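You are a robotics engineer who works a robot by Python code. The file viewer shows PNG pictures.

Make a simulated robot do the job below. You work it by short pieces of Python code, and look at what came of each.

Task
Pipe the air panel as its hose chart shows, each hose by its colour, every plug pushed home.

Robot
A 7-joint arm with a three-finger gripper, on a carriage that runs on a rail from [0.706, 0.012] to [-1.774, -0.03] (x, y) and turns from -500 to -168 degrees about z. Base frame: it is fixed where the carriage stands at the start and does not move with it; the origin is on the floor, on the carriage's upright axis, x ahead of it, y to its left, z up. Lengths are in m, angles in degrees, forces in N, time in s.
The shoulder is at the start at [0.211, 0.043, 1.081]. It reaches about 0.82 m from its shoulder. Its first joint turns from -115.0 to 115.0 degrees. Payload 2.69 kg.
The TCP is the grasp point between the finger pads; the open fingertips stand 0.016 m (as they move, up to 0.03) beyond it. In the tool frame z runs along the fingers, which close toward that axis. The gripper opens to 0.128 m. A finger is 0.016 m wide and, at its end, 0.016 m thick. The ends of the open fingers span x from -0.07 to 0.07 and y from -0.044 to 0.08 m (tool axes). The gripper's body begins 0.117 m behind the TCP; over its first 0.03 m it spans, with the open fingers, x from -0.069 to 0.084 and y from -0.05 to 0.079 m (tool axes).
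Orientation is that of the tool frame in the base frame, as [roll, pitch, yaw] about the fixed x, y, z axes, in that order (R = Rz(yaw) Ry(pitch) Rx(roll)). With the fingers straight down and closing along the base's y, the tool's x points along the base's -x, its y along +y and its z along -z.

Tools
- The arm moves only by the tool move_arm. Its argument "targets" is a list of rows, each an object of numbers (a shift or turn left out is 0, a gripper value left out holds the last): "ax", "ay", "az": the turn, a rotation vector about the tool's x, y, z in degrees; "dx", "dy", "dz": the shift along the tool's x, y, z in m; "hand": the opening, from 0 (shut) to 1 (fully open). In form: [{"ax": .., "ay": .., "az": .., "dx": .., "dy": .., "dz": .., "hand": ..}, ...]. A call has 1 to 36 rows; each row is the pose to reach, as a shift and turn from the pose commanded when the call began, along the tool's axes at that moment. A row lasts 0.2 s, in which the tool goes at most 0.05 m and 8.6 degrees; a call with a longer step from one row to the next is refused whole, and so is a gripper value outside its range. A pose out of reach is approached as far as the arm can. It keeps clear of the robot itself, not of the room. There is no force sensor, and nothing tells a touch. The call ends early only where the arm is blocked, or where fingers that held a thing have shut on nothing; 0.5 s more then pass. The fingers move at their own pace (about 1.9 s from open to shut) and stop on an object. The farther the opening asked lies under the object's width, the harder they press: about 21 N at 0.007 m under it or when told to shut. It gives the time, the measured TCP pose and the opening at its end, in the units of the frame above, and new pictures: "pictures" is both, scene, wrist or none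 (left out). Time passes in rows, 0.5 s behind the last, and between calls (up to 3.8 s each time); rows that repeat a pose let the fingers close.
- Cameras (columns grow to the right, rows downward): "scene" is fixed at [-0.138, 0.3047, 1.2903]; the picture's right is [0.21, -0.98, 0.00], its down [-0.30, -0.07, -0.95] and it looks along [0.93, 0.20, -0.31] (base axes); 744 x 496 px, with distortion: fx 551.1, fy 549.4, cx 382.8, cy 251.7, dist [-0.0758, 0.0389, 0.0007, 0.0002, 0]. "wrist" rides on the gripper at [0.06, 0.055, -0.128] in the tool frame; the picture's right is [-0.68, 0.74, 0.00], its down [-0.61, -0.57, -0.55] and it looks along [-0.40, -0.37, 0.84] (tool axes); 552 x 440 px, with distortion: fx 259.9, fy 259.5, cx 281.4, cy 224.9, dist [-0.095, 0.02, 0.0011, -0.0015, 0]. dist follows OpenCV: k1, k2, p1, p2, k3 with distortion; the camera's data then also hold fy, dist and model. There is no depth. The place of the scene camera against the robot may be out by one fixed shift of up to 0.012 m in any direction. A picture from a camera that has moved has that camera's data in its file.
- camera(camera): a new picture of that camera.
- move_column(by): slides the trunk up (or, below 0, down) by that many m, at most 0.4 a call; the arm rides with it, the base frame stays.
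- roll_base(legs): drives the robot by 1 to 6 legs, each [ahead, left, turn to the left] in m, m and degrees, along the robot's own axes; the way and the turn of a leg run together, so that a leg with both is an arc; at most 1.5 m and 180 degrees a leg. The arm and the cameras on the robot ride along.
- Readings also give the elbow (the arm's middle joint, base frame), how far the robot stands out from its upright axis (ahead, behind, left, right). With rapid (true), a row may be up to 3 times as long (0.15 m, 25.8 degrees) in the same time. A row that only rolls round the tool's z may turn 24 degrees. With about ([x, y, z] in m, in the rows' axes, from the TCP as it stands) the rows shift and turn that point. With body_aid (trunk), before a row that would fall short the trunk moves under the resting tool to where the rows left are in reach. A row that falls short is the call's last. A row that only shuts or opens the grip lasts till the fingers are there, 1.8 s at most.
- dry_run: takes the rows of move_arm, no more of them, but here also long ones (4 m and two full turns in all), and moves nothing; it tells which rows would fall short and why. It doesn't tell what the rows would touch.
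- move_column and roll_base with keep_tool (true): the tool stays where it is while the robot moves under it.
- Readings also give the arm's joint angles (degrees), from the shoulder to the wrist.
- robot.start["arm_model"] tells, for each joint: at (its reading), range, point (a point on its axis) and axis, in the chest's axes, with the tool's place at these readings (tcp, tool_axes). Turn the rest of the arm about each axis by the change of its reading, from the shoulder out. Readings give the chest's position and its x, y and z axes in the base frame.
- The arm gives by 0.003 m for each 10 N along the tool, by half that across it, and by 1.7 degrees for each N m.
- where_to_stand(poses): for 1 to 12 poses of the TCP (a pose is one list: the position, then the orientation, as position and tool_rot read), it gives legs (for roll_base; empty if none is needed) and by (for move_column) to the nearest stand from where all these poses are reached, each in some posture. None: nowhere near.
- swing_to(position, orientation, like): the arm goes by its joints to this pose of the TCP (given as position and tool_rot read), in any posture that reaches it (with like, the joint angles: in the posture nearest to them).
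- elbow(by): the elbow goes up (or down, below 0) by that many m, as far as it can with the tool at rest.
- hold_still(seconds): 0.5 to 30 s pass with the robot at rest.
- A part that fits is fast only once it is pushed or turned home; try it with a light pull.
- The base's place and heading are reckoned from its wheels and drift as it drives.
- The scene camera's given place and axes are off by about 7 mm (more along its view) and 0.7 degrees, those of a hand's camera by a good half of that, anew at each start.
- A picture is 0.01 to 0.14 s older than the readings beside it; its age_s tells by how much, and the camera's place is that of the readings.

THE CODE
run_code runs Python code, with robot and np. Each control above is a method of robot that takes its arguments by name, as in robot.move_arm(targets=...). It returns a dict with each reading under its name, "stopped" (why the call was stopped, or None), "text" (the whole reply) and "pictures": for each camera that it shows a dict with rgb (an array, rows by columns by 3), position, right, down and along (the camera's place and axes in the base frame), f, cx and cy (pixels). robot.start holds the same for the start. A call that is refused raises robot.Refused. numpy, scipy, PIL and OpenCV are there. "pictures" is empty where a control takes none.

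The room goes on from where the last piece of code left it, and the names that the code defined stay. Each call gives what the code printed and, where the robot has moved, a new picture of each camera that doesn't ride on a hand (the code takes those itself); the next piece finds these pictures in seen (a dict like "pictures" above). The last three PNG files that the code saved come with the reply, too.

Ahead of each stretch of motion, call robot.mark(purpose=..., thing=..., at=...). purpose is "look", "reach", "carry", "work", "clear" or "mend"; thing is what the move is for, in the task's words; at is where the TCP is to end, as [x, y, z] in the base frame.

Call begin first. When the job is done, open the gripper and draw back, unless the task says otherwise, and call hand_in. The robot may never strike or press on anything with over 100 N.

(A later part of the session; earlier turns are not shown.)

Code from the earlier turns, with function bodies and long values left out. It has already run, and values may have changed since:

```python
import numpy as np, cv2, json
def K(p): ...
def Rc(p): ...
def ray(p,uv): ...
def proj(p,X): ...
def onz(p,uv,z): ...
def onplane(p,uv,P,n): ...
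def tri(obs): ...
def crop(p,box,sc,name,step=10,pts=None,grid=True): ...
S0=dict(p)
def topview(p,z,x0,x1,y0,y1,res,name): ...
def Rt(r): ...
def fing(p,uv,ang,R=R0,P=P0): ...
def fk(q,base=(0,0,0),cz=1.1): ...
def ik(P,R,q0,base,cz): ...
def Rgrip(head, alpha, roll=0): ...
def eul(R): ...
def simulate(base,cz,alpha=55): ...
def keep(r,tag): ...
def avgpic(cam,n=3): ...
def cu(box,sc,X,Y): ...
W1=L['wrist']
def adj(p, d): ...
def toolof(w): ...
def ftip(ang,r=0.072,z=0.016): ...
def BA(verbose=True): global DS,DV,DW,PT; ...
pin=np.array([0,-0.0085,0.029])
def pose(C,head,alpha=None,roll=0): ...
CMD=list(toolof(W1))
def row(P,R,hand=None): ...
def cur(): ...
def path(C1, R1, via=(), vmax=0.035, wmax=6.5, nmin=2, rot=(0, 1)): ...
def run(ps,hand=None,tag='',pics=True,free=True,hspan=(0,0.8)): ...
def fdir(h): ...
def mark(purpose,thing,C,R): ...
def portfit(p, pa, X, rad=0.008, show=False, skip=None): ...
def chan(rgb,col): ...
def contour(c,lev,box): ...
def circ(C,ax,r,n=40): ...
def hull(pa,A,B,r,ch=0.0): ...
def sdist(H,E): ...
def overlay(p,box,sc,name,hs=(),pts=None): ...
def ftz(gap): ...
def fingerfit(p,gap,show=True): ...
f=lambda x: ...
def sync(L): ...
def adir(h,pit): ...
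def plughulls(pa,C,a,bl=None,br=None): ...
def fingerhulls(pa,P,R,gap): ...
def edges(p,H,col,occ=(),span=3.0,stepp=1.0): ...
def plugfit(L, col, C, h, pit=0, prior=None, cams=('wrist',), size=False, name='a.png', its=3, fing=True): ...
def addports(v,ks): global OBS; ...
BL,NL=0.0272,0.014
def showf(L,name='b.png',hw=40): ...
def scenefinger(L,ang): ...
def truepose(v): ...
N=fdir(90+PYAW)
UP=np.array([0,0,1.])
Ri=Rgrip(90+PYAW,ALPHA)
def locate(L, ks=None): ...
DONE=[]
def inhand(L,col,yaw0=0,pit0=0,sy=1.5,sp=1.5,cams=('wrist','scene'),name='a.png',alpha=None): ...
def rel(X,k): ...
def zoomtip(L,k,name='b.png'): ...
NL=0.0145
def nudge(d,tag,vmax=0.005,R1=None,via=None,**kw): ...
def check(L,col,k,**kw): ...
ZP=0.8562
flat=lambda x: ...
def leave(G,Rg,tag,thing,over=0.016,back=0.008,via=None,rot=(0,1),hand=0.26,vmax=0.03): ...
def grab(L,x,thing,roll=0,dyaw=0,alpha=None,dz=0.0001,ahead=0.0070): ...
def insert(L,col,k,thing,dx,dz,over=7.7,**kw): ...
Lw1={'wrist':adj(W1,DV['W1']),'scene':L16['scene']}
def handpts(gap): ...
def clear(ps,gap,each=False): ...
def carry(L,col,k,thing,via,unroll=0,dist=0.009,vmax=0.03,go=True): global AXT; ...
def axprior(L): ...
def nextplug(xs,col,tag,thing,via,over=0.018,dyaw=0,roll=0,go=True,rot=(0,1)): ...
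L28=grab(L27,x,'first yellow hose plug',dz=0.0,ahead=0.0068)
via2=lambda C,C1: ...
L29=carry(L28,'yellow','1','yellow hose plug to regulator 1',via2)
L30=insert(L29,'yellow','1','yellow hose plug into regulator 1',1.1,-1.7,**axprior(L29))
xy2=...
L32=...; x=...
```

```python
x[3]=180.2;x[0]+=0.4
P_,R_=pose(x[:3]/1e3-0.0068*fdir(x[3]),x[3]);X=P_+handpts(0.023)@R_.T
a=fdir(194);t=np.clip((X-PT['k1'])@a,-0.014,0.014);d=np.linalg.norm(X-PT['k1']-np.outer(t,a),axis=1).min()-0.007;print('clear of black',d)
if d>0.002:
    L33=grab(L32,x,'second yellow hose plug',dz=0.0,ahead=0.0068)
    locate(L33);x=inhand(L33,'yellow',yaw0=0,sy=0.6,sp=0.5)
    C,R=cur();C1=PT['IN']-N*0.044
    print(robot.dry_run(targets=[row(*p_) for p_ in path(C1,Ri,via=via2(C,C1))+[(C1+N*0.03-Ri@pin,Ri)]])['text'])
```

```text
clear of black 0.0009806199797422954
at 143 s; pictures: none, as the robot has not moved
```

```python
P_,R_=pose(x[:3]/1e3-0.0068*fdir(x[3])+UP*0.0009,x[3]+1,roll=4);X=P_+handpts(0.023)@R_.T
t=np.clip((X-PT['k1'])@a,-0.014,0.014);d=np.linalg.norm(X-PT['k1']-np.outer(t,a),axis=1).min()-0.007;print('clear of black',d)
if d>0.003:
    L33=grab(L32,x,'second yellow hose plug',dz=0.0009,ahead=0.0068,roll=4,dyaw=1)
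    locate(L33);x=inhand(L33,'yellow',yaw0=-1,sy=0.6,sp=0.5)
    C,R=cur();C1=PT['IN']-N*0.044
    print(robot.dry_run(targets=[row(*p_) for p_ in path(C1,Ri,via=via2(C,C1))+[(C1+N*0.03-Ri@pin,Ri)]])['text'])
```

```text
clear of black 0.0034170920729158652
grip t 149.8 stopped None pinch [0.4928 0.4042 0.8577] gap 0.0162 q [-54.7, 74.1, 52.7, 113.4, 8.4, 82.4, -100.5] cz 1.0993
   meas-cmd mm [-3.4  1.5  0.7] deg [ 0.11 -0.03  0.23]
["joints allow a turn about the tool's z of: [270.0, -70.0]"]
located [0.4943 0.4033 0.8578] [('IN', 48)] res px [-0.   0.1] -cmd [-1.9  0.6  0.7]
plug [ 487.86  403.11  856.76 -179.88    0.03   27.2     6.99] sd [0.24 0.1  0.26 0.46 0.49] {'wrist': (30, np.float64(0.18)), 'scene': (24, np.float64(0.2))}
in tool [-0.01  2.49  5.98] ahead 6.39 tip [0.4598 0.4031 0.8568]
every row is in reach
at 152 s; pictures: scene, a.png
```

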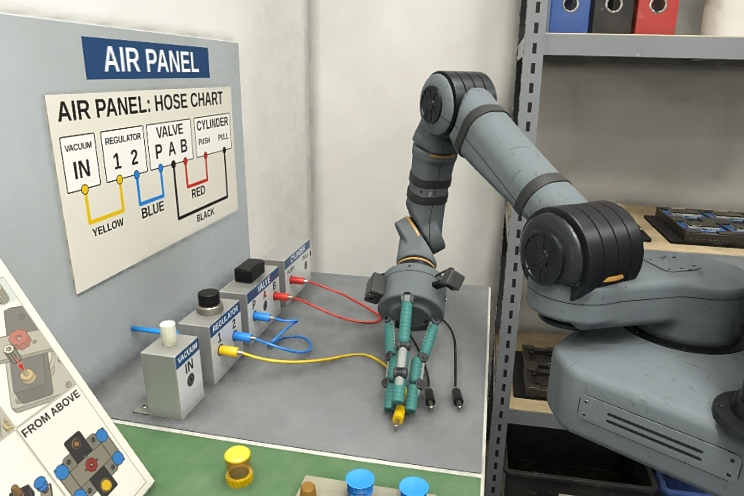

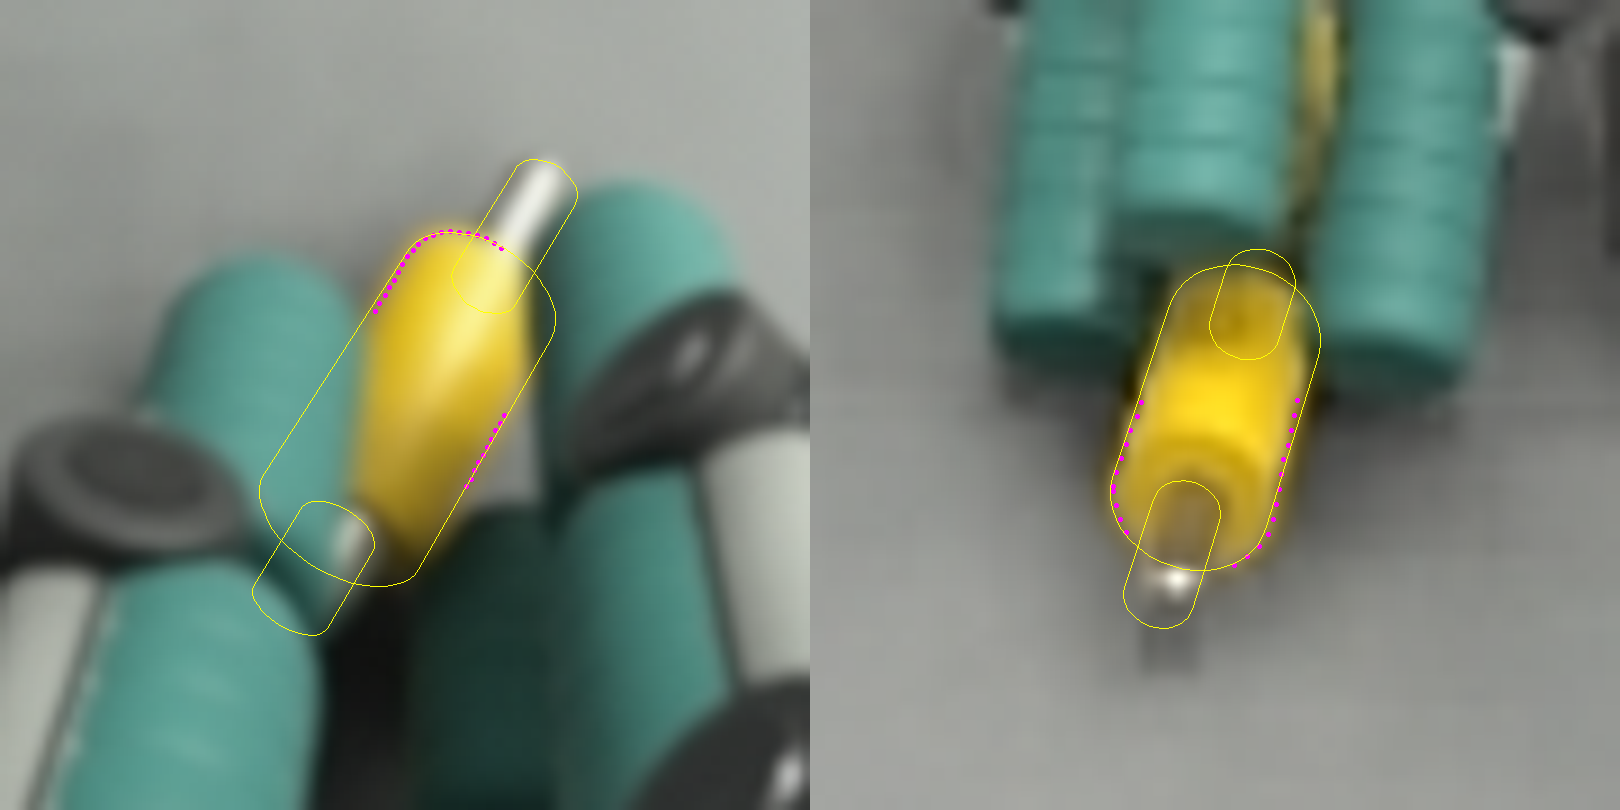

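```python
CMD[0]=CMD[0]+[-0.0015,-0.001,0.0008]
L34=carry(L33,'yellow','IN','yellow hose plug to vacuum IN',via2,unroll=-4)
```

```text
16 [(202, 6), (208, 13), (215, 23), (219, 31), (217, 37), (200, 42), (182, 45), (162, 47), (141, 48), (119, 48), (97, 48), (76, 47), (57, 45), (41, 43), (31, 41), (26, 41)]
tip off face [275, 269, 256, 240, 222, 201, 178, 155, 130, 106, 83, 61, 41, 24, 13, 9]
before IN t 156.2 stopped None pinch [0.4435 0.6349 0.8955] gap 0.0162 q [-101.8, 81.6, 40.5, 133.9, 149.7, 61.4, -104.9] cz 1.1021
   meas-cmd mm [-2.9  0.3 -0.8] deg [-0.05  0.11  0.22]
["joints allow a turn about the tool's z of: [280.0, -10.0]"]
located [0.4448 0.6342 0.8963] [('IN', 34), ('A', 46)] res px [ 0.   0.1  0.  -0. ] -cmd [-1.7 -0.3  0. ]
plug [444.35 640.53 895.47  91.42   0.12  27.2    6.99] sd [0.13 0.24 0.25 0.52 0.72] {'wrist': (34, np.float64(0.11)), 'scene': (22, np.float64(0.29))}
in tool [0.17 2.65 5.78] ahead 6.29 tip [0.4437 0.6686 0.8955]
tip-port [-2.26 -9.43  1.27] pinch-port [ -1.72 -43.82   2.04]
at 157 s; pictures: scene, a.png, b.png
```

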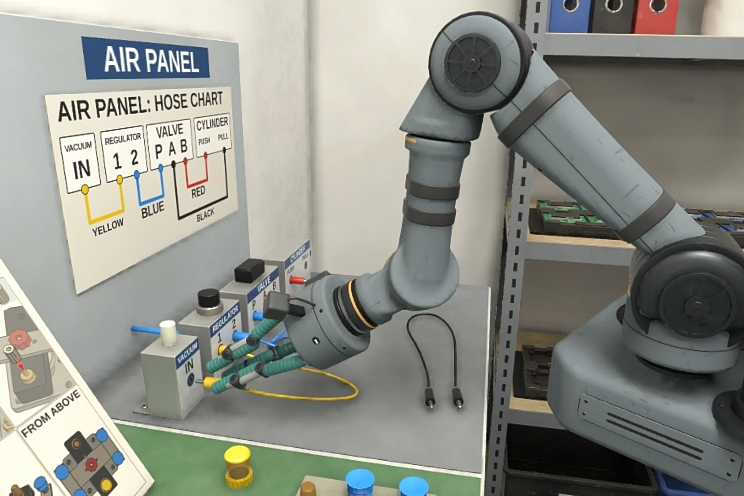

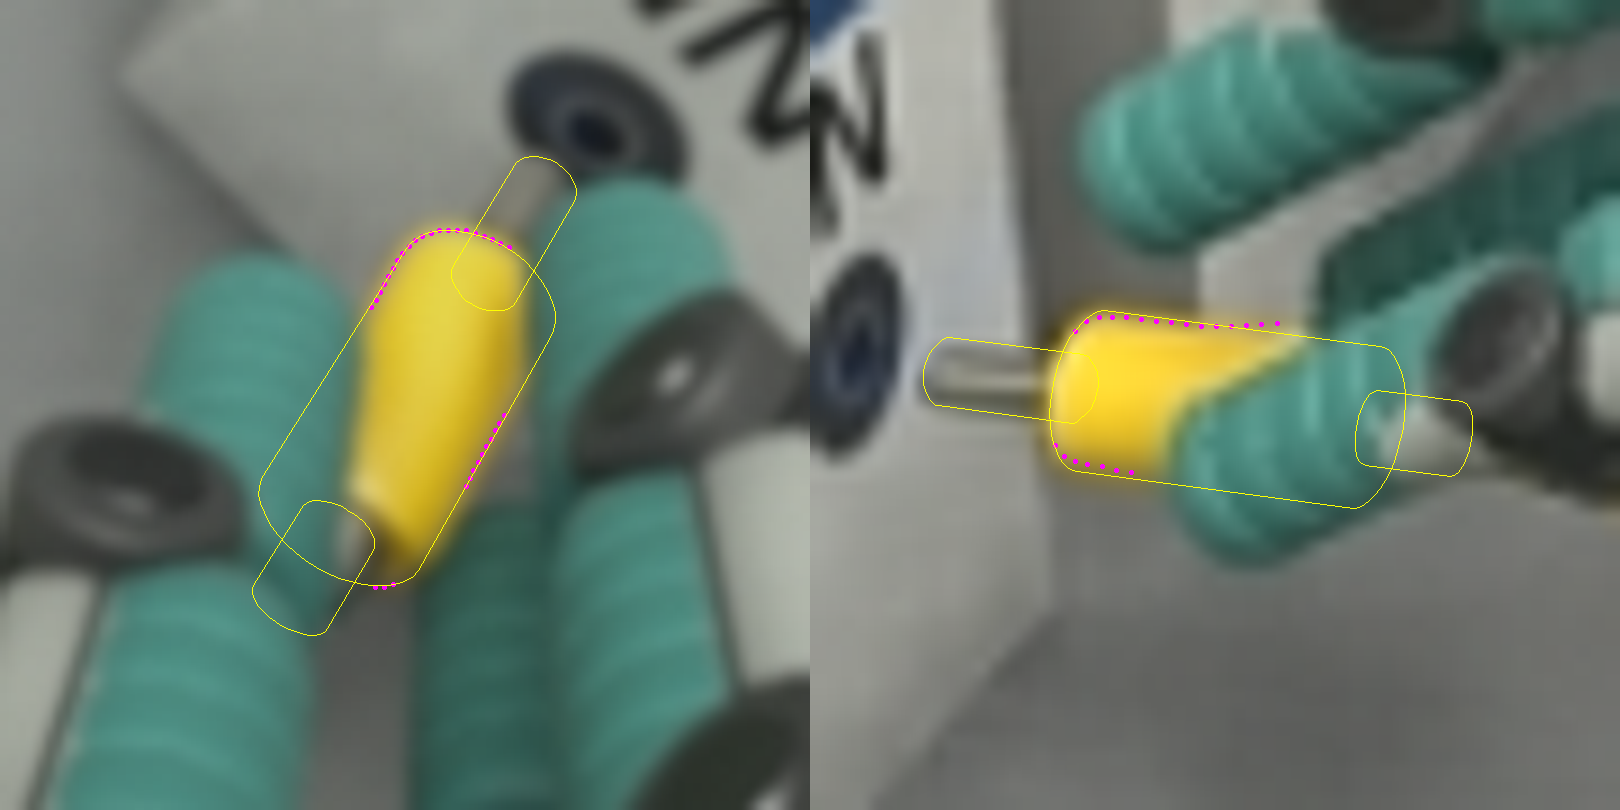

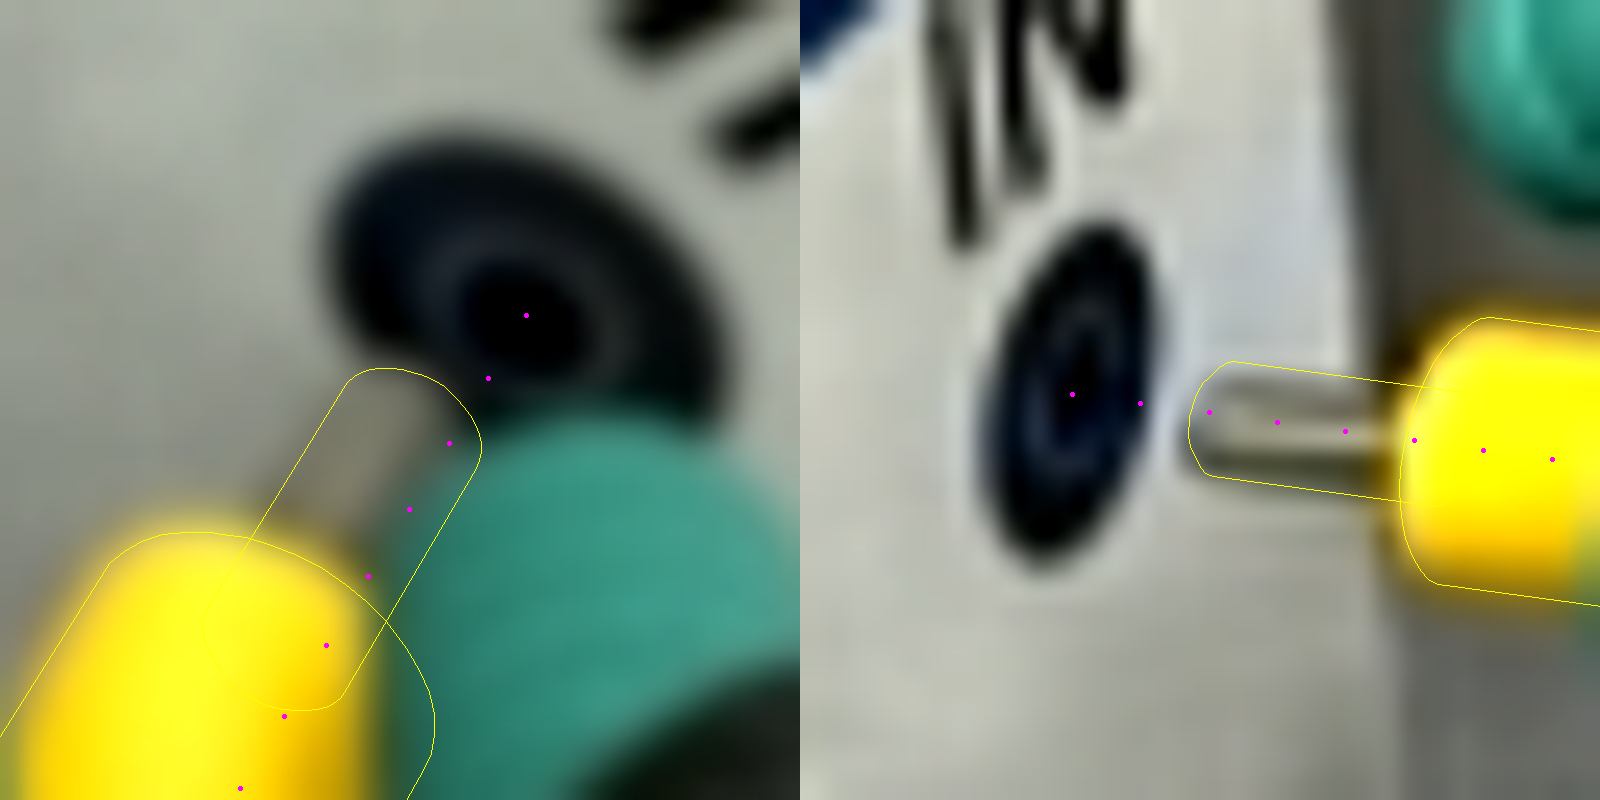

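```python
L35=insert(L34,'yellow','IN','yellow hose plug into vacuum IN',2.0,-0.7,**axprior(L34))
if rel(L35['tip'],'IN')[1]>13.7:
    L36=nudge([0,-9.7,0],'pull IN',vmax=0.004);check(L36,'yellow','IN',**axprior(L35))
    topview(adj(L36['scene'],DS),ZP-0.003,0.38,1.0,0.28,0.72,0.0006,'c.png')
```

```text
enter IN t 158.5 stopped None pinch [0.4456 0.651  0.8959] gap 0.0162 q [-96.1, 75.1, 40.3, 133.5, 150.5, 60.1, -104.3] cz 1.0997
   meas-cmd mm [-2.6 -0.4  0.4] deg [-0.31  0.09  0.24]
["joints allow a turn about the tool's z of: [280.0, -60.0]"]
located [0.4461 0.6504 0.8953] [('A', 48)] res px [0.  0.1] -cmd [-2.1 -1.  -0.2]
depth 6.7
home IN t 160.8 stopped None pinch [0.4456 0.6583 0.895 ] gap 0.0162 q [-94.7, 73.0, 40.5, 131.5, 151.8, 57.2, -103.0] cz 1.0994
   meas-cmd mm [-2.3 -7.6  0.3] deg [-0.92  0.07  0.4 ]
["joints allow a turn about the tool's z of: [280.0, -70.0]"]
located [0.4457 0.6582 0.8948] [('A', 48)] res px [-0. -0.] -cmd [-2.2 -7.7 -0. ]
plug [445.39 664.26 894.34  90.28   0.32  27.2    6.99] sd [0.14 0.25 0.27 0.62 1.16] {'wrist': (32, np.float64(0.2)), 'scene': (21, np.float64(0.18))}
in tool [0.04 2.96 5.34] ahead 6.08 tip [0.4453 0.6924 0.8945]
tip-port [-0.27 14.29  0.24] front -0.21 pinch-port [ -0.39 -19.9    0.51]
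pull IN t 164.2 stopped None pinch [0.4454 0.6579 0.8949] gap 0.0162 q [-95.3, 74.1, 40.9, 132.1, 150.6, 59.7, -103.9] cz 1.099
   meas-cmd mm [-2.6  1.3 -0.2] deg [-0.    0.24  0.42]
["joints allow a turn about the tool's z of: [280.0, -60.0]"]
located [0.4456 0.6582 0.8949] [('A', 45)] res px [ 0. -0.] -cmd [-2.4  1.7 -0.2]
plug [445.34 664.15 894.4   90.58   1.05  27.2    6.99] sd [0.14 0.25 0.27 0.62 1.16] {'wrist': (33, np.float64(0.15)), 'scene': (21, np.float64(0.21))}
in tool [0.04 2.75 5.32] ahead 5.95 tip [0.4451 0.6922 0.8949]
tip-port [-0.47 14.17  0.65] front -0.33 pinch-port [ -0.46 -19.89   0.64]
at 165 s; pictures: scene, a.png, b.png, c.png
```

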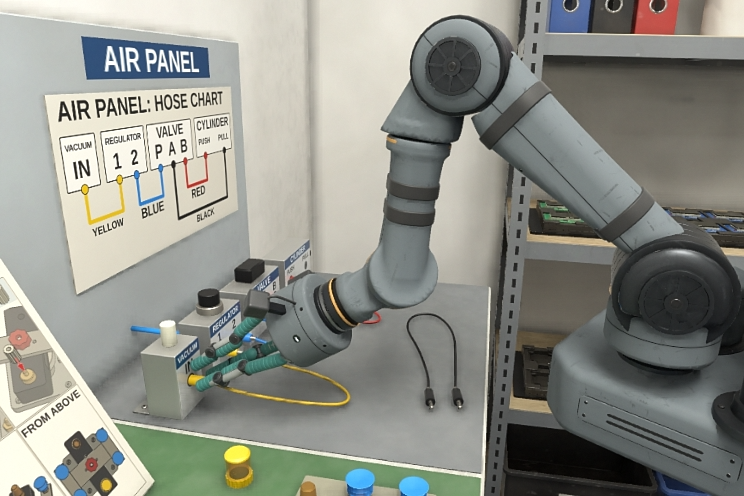

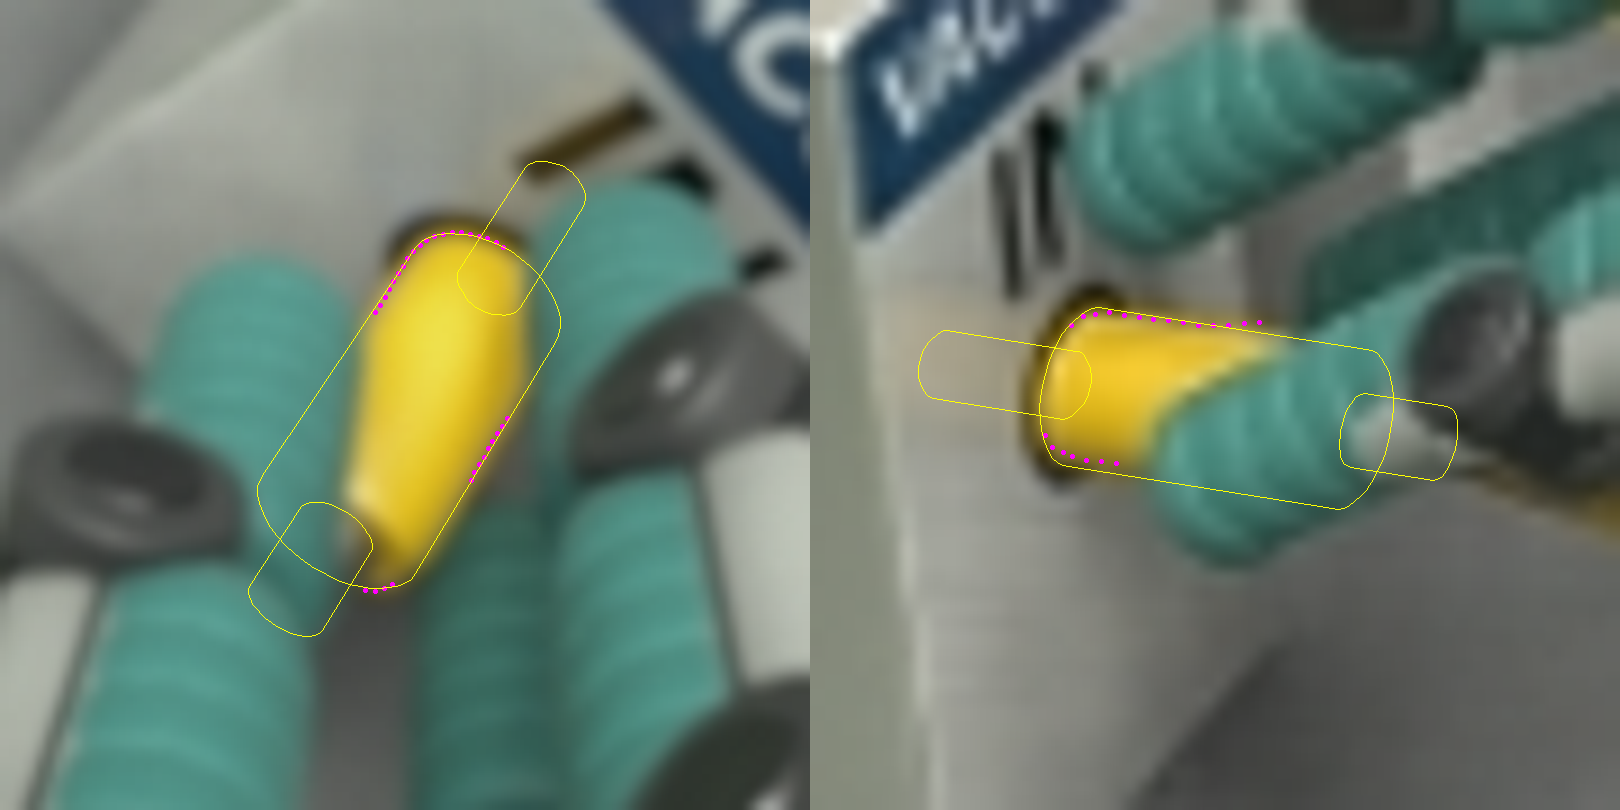

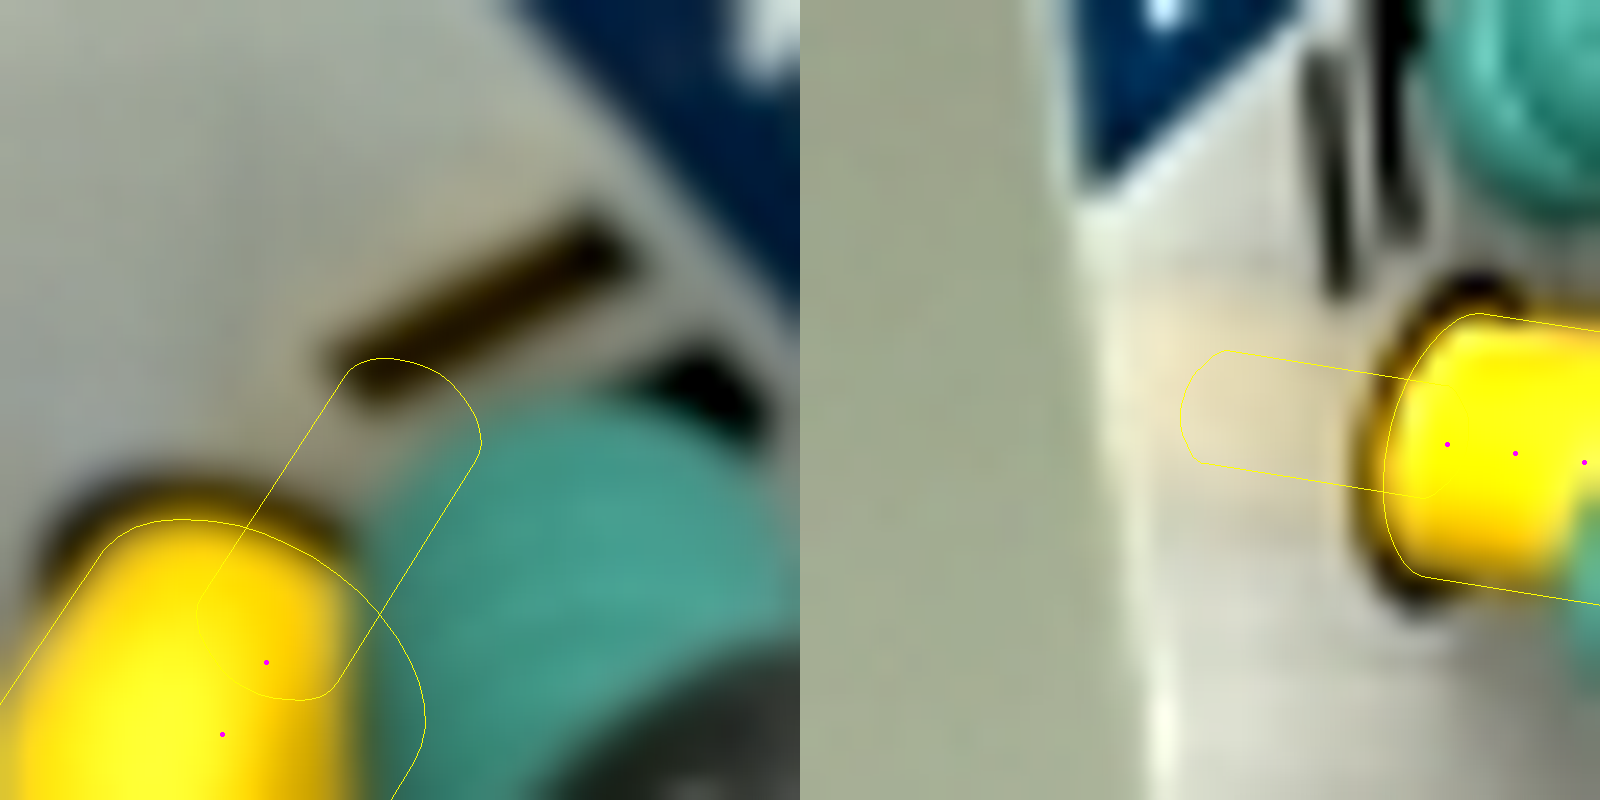

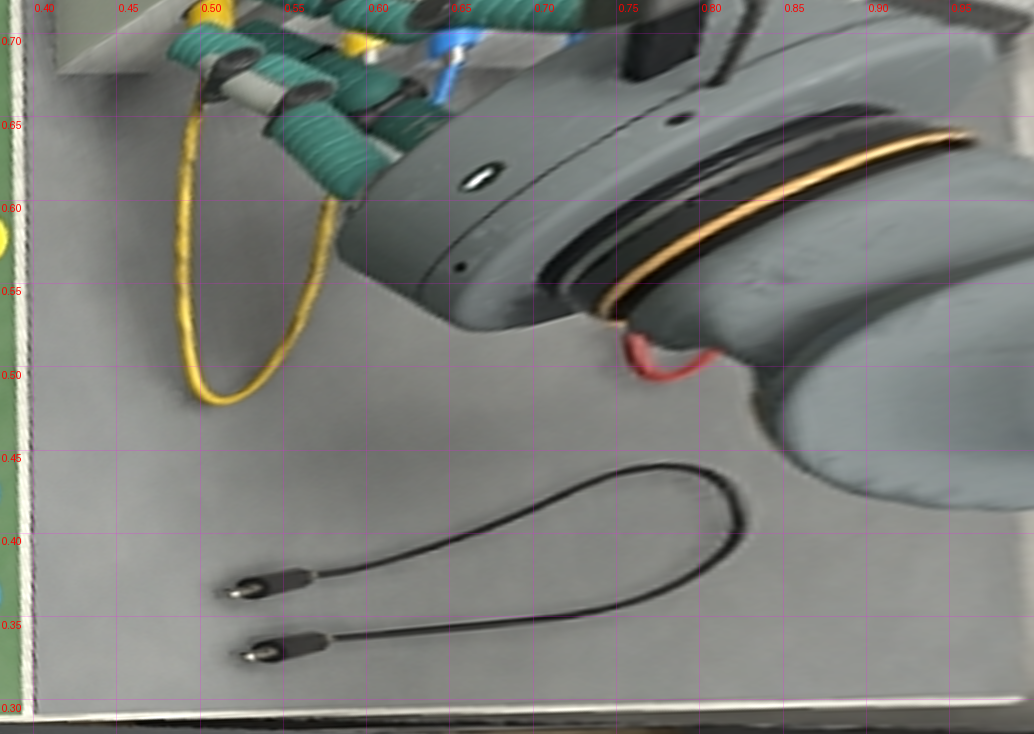

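```python
DONE.append('IN');CMD[0]=CMD[0]+[-0.0005,0.0003,0]
xk1=plugfit(L36,'black',PT['k1'],194,prior=flat,cams=('scene',),name=None,fing=False)
xk2=plugfit(L36,'black',PT['k2'],194,prior=flat,cams=('scene',),name=None,fing=False)
Lw1['scene']=L36['scene'];xk1b=plugfit(Lw1,'black',PT['k1'],194,prior=flat,cams=('wrist','scene'),name=None,fing=False)
L37,x=nextplug(xk1b,'black','first black hose plug','yellow hose plug',lambda C1,T:[C1+[0.01,-0.03,0.025],T+[-0.01,0.04,0.06]])
```

```text
plug [539.57 370.03 856.2  194.17   0.    27.2    6.99] sd [0.6  0.22 0.01 0.9  0.01] {'scene': (36, np.float64(0.28))}
plug [548.79 331.93 856.2  193.25   0.    27.2    6.99] sd [0.64 0.23 0.01 1.05 0.01] {'scene': (36, np.float64(0.29))}
plug [539.38 370.21 856.2  194.56   0.    27.2    6.99] sd [0.3  0.12 0.01 0.64 0.01] {'wrist': (43, np.float64(0.18)), 'scene': (36, np.float64(0.2))}
19 [(25, 54), (27, 56), (33, 59), (44, 62), (58, 65), (74, 67), (93, 68), (112, 69), (131, 68), (150, 67), (170, 64), (189, 61), (207, 56), (217, 50), (218, 43), (218, 35), (216, 26), (212, 19), (208, 15)]
every row is in reach
let go t 168.4 stopped None pinch [0.4473 0.6314 0.913 ] gap 0.0264 q [-96.9, 77.3, 35.9, 138.1, 148.8, 61.1, -104.4] cz 1.099
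   meas-cmd mm [-0.6 -0.5 -0.1] deg [0.07 0.2  0.28]
["joints allow a turn about the tool's z of: [280.0, -50.0]"]
first black hose plug t 172.4 stopped None pinch [0.5524 0.3759 0.8729] gap 0.0291 q [-45.6, 66.8, 52.4, 105.5, -8.1, 94.4, -109.8] cz 1.0986
   meas-cmd mm [-1.4  1.8 -1.4] deg [ 0.15  0.38 -0.11]
["joints allow a turn about the tool's z of: [280.0, -60.0]"]
located [0.5532 0.376  0.8731] [] res px [] -cmd [-0.5  1.9 -1.2]
plug [538.67 370.41 856.2  190.8   -0.    27.2    6.99] sd [0.19 0.07 0.01 0.52 0.01] {'wrist': (52, np.float64(0.38))}
at 172 s; pictures: scene, a.png, c.png
```

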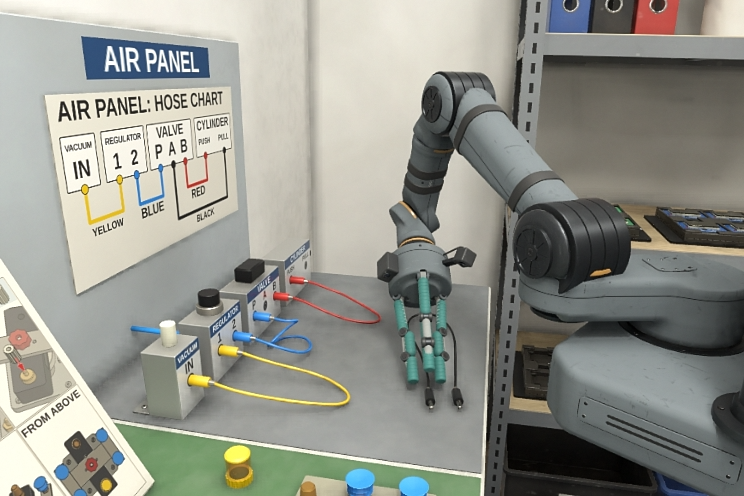

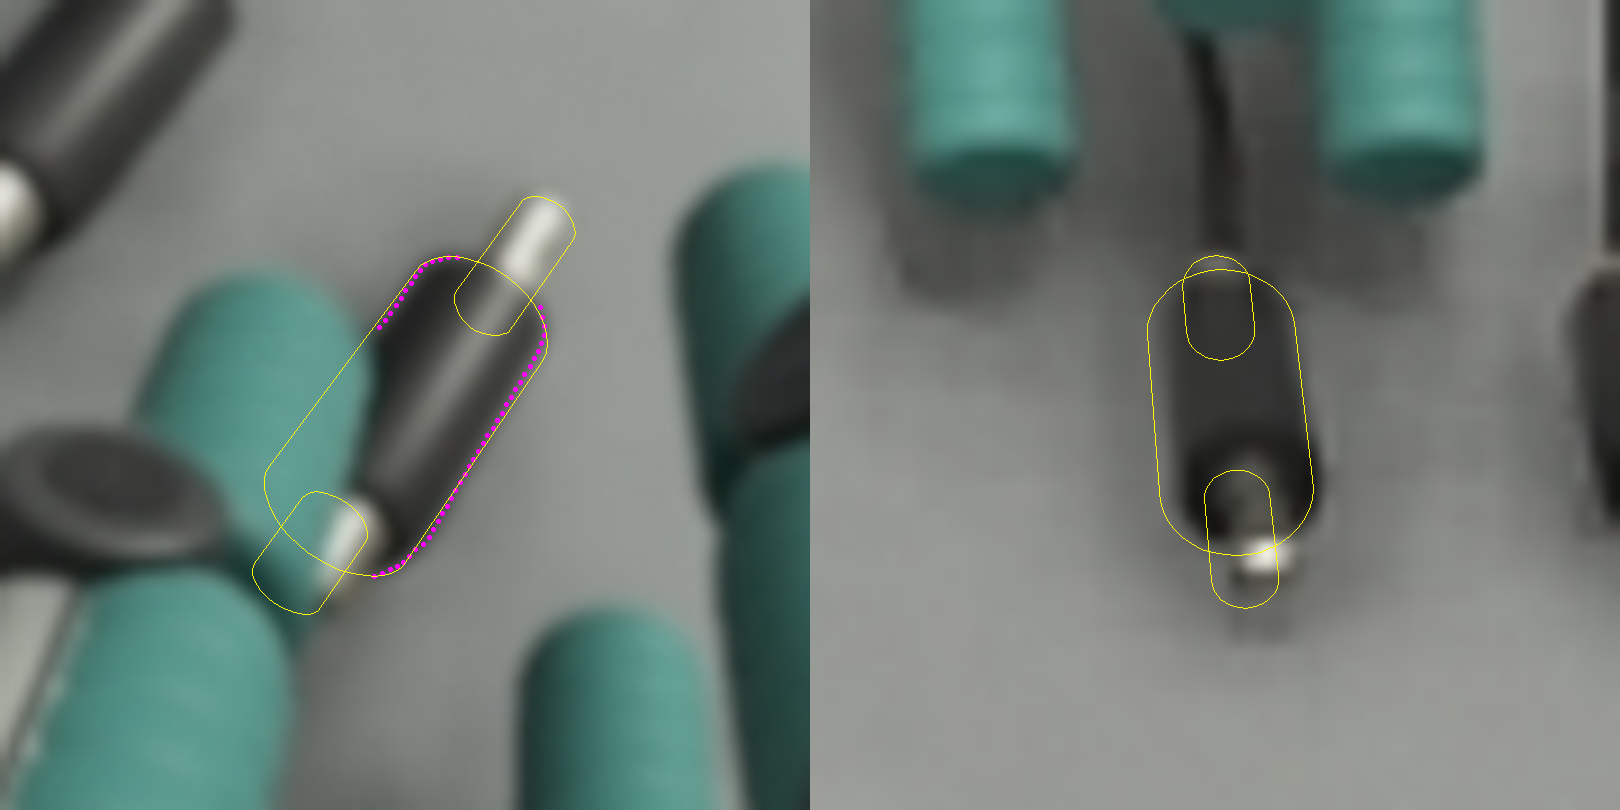

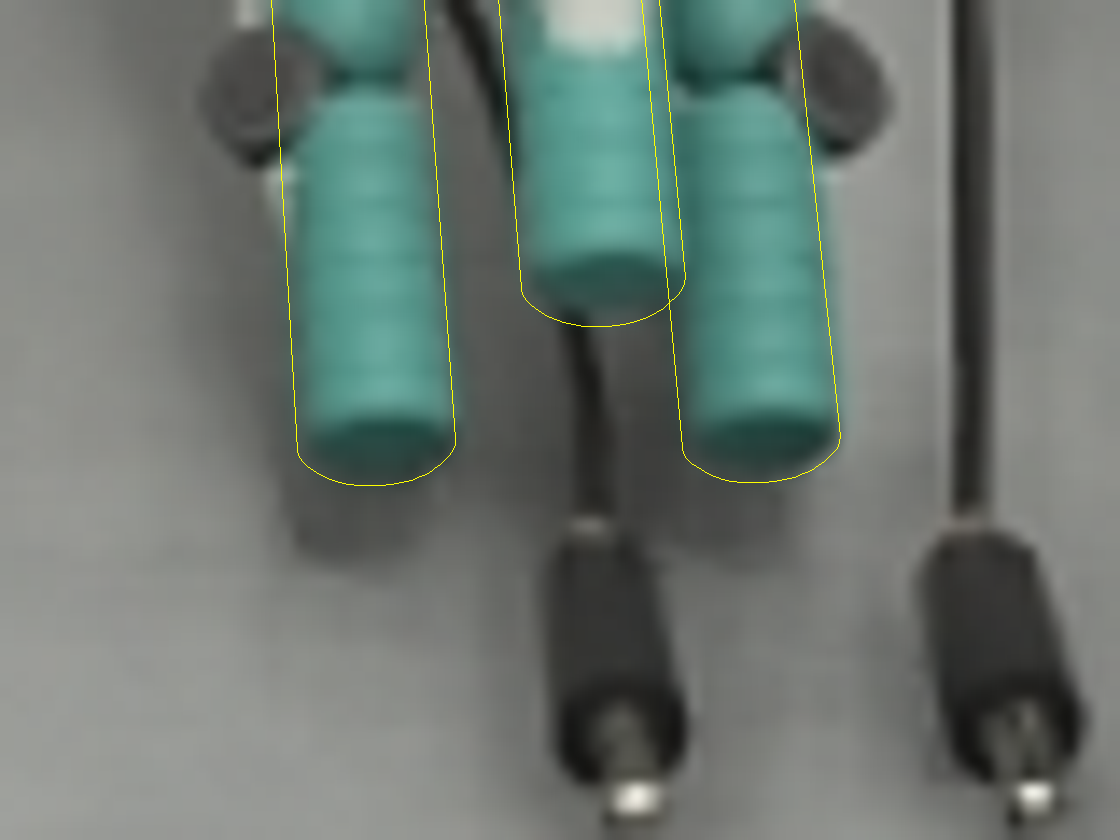

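```python
BR=0.0066;BL=0.0268;NL=0.0147
x=plugfit(L37,'black',x[:3]/1e3,193,prior=flat,name=None)
x[3]=(x[3]+194.2)/2
L38=grab(L37,x,'first black hose plug',dz=-0.0002,ahead=0.007)
locate(L38);x=inhand(L38,'black',yaw0=0,sy=1,sp=0.5)
via3=lambda C,C1:[C+[0.01,0.01,0.11],C1+[-0.03,-0.12,0.06]]
C,R=cur();C1=PT['PULL']-N*0.044
print(robot.dry_run(targets=[row(*p_) for p_ in path(C1,Ri,via=via3(C,C1))+[(C1+N*0.033-Ri@pin,Ri)]])['text'])
```

```text
plug [537.93 370.56 856.2  193.02  -0.    26.8    6.59] sd [0.19 0.06 0.01 0.42 0.01] {'wrist': (52, np.float64(0.11))}
grip t 178.5 stopped None pinch [0.5442 0.3719 0.8567] gap 0.0165 q [-47.5, 68.6, 54.2, 106.6, -5.7, 89.8, -108.4] cz 1.0986
   meas-cmd mm [-0.7 -0.2  0.8] deg [ 0.03 -0.36  0.24]
["joints allow a turn about the tool's z of: [280.0, -60.0]"]
located [0.5445 0.3714 0.8567] [] res px [] -cmd [-0.4 -0.7  0.8]
plug [ 536.47  370.07  856.51 -167.78   -0.33   26.8     6.6 ] sd [0.29 0.09 0.24 0.52 0.49] {'wrist': (26, np.float64(0.08)), 'scene': (22, np.float64(0.3))}
in tool [-0.64  4.2   6.92] ahead 8.11 tip [0.509  0.3641 0.8564]
every row is in reach
at 181 s; pictures: scene, a.png
```

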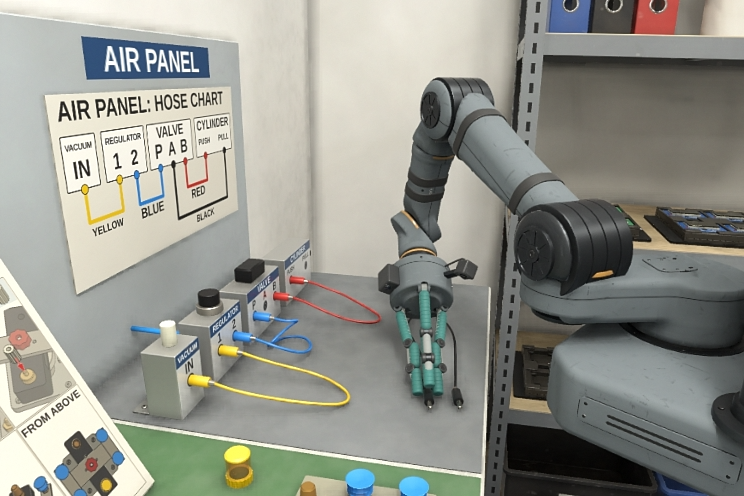

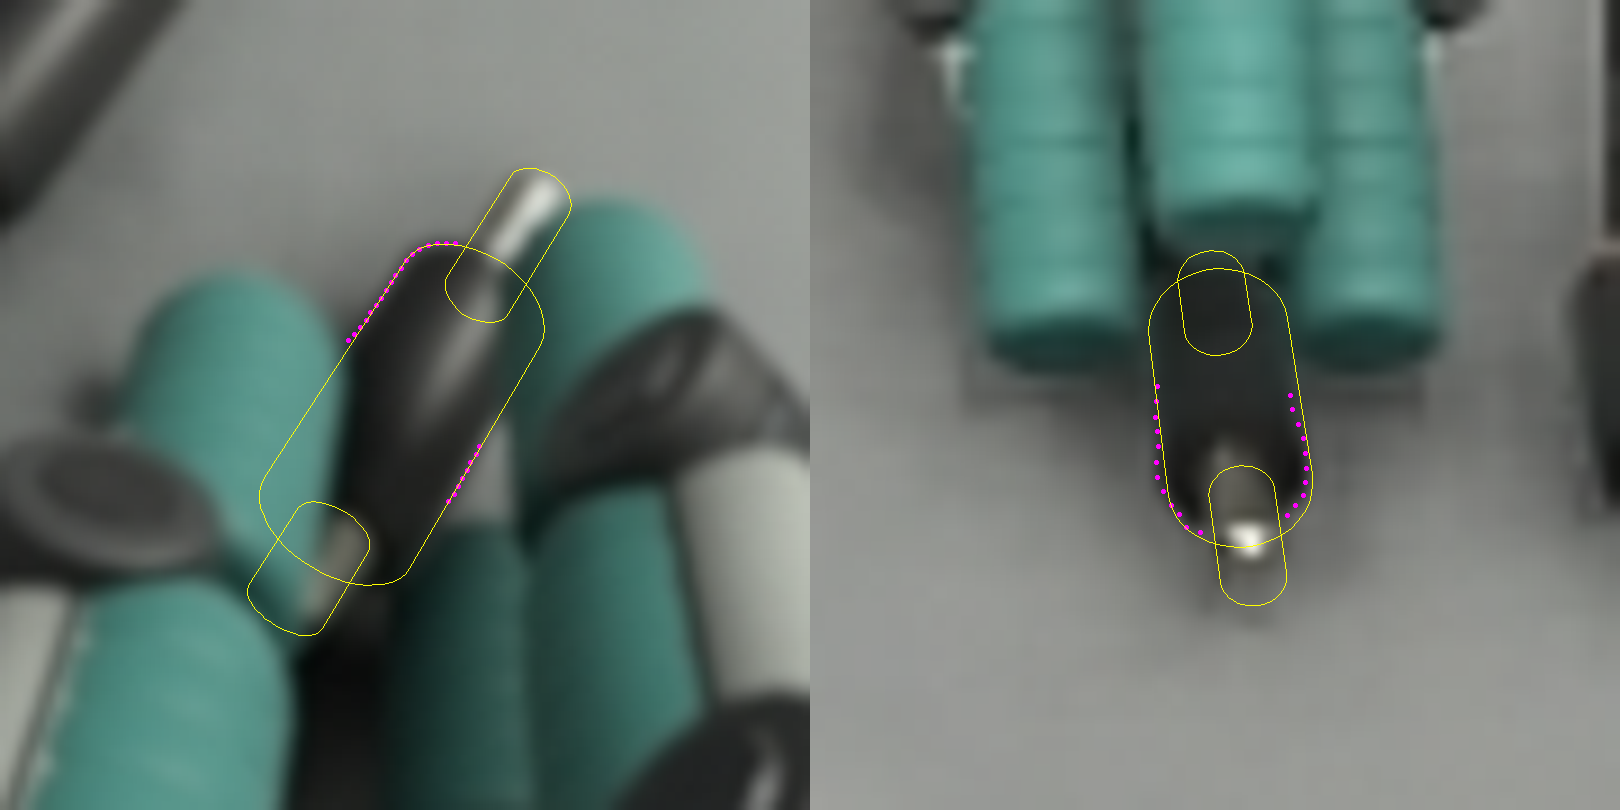

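```python
Sc=adj(S0,DS);Wc=adj(adj(W1,DV['W1']),DW)
def xyline(p,uv): o,d=ray(p,uv);return o[:2],d[:2]/np.linalg.norm(d[:2])
def cross2(l1,l2): t=np.linalg.solve(np.c_[l1[1],-l2[1]],l2[0]-l1[0]);return l1[0]+t[0]*l1[1]
print('post corner',cross2(xyline(Sc,(510,220)),xyline(Wc,(137,279))))
C,R=cur()
for nm,v in (('a',via3),('b',lambda C,C1:[C+[0.0,0.03,0.11],C1+[-0.10,-0.09,0.06]])):
    ps=path(C1,Ri,via=v(C,C1),vmax=0.03);print(nm,np.array([P_-0.28*R_[:,2] for P_,R_ in ps]).round(3).T)
```

```text
post corner [1.0673 0.2674]
a [[0.798 0.805 0.819 0.835 0.853 0.871 0.889 0.905 0.919 0.932 0.943 0.952 0.96  0.964 0.966 0.964 0.957 0.944 0.932 0.925]
 [0.424 0.409 0.387 0.367 0.35  0.336 0.325 0.317 0.311 0.308 0.306 0.307 0.31  0.315 0.323 0.333 0.347 0.365 0.378 0.385]
 [1.033 1.046 1.062 1.075 1.087 1.095 1.102 1.106 1.109 1.11  1.11  1.109 1.107 1.103 1.099 1.093 1.085 1.076 1.069 1.065]]
b [[0.798 0.803 0.815 0.828 0.842 0.857 0.872 0.885 0.898 0.908 0.918 0.925 0.932 0.936 0.938 0.937 0.933 0.928 0.925]
 [0.425 0.411 0.392 0.375 0.36  0.348 0.338 0.332 0.327 0.325 0.325 0.327 0.331 0.337 0.345 0.356 0.369 0.379 0.385]
 [1.034 1.046 1.063 1.077 1.088 1.097 1.104 1.108 1.11  1.11  1.109 1.107 1.104 1.099 1.093 1.085 1.076 1.069 1.065]]
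at 181 s; pictures: none, as the robot has not moved
```

```python
CMD[0]=CMD[0]+[-0.0005,-0.0005,0.0008]
L39=carry(L38,'black','PULL','black hose plug to cylinder PULL',lambda C,C1:[C+[0.0,0.03,0.11],C1+[-0.09,-0.10,0.06]],dist=0.010)
```

```text
19 [(213, 8), (221, 20), (227, 37), (232, 51), (236, 63), (231, 71), (216, 78), (201, 82), (186, 84), (171, 84), (156, 83), (140, 81), (123, 78), (105, 73), (86, 67), (68, 60), (48, 50), (35, 43), (29, 39)]
tip off face [311, 304, 290, 275, 258, 239, 219, 200, 181, 163, 144, 125, 107, 88, 69, 49, 29, 16, 10]
before PULL t 185.5 stopped None pinch [0.9194 0.6404 0.8954] gap 0.0165 q [-40.8, 77.1, 58.0, 82.1, 65.0, 62.2, -58.4] cz 1.1012
   meas-cmd mm [-0.9  0.7  0.2] deg [-0.28 -0.29  0.05]
["joints allow a turn about the tool's z of: [250.0, -150.0]"]
located [0.9196 0.641  0.8952] [('PULL', 39)] res px [0. 0.] -cmd [-0.6  1.2 -0.1]
plug [919.75 648.93 894.99  90.87  -0.23  26.8    6.6 ] sd [0.13 0.34 0.28 0.55 0.74] {'wrist': (28, np.float64(0.11)), 'scene': (14, np.float64(0.1))}
in tool [-0.46  4.06  6.8 ] ahead 7.93 tip [0.9193 0.677  0.8949]
tip-port [-0.79 -9.03  0.64] pinch-port [ -1.1  -45.05   0.94]
at 186 s; pictures: scene, a.png, b.png
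```

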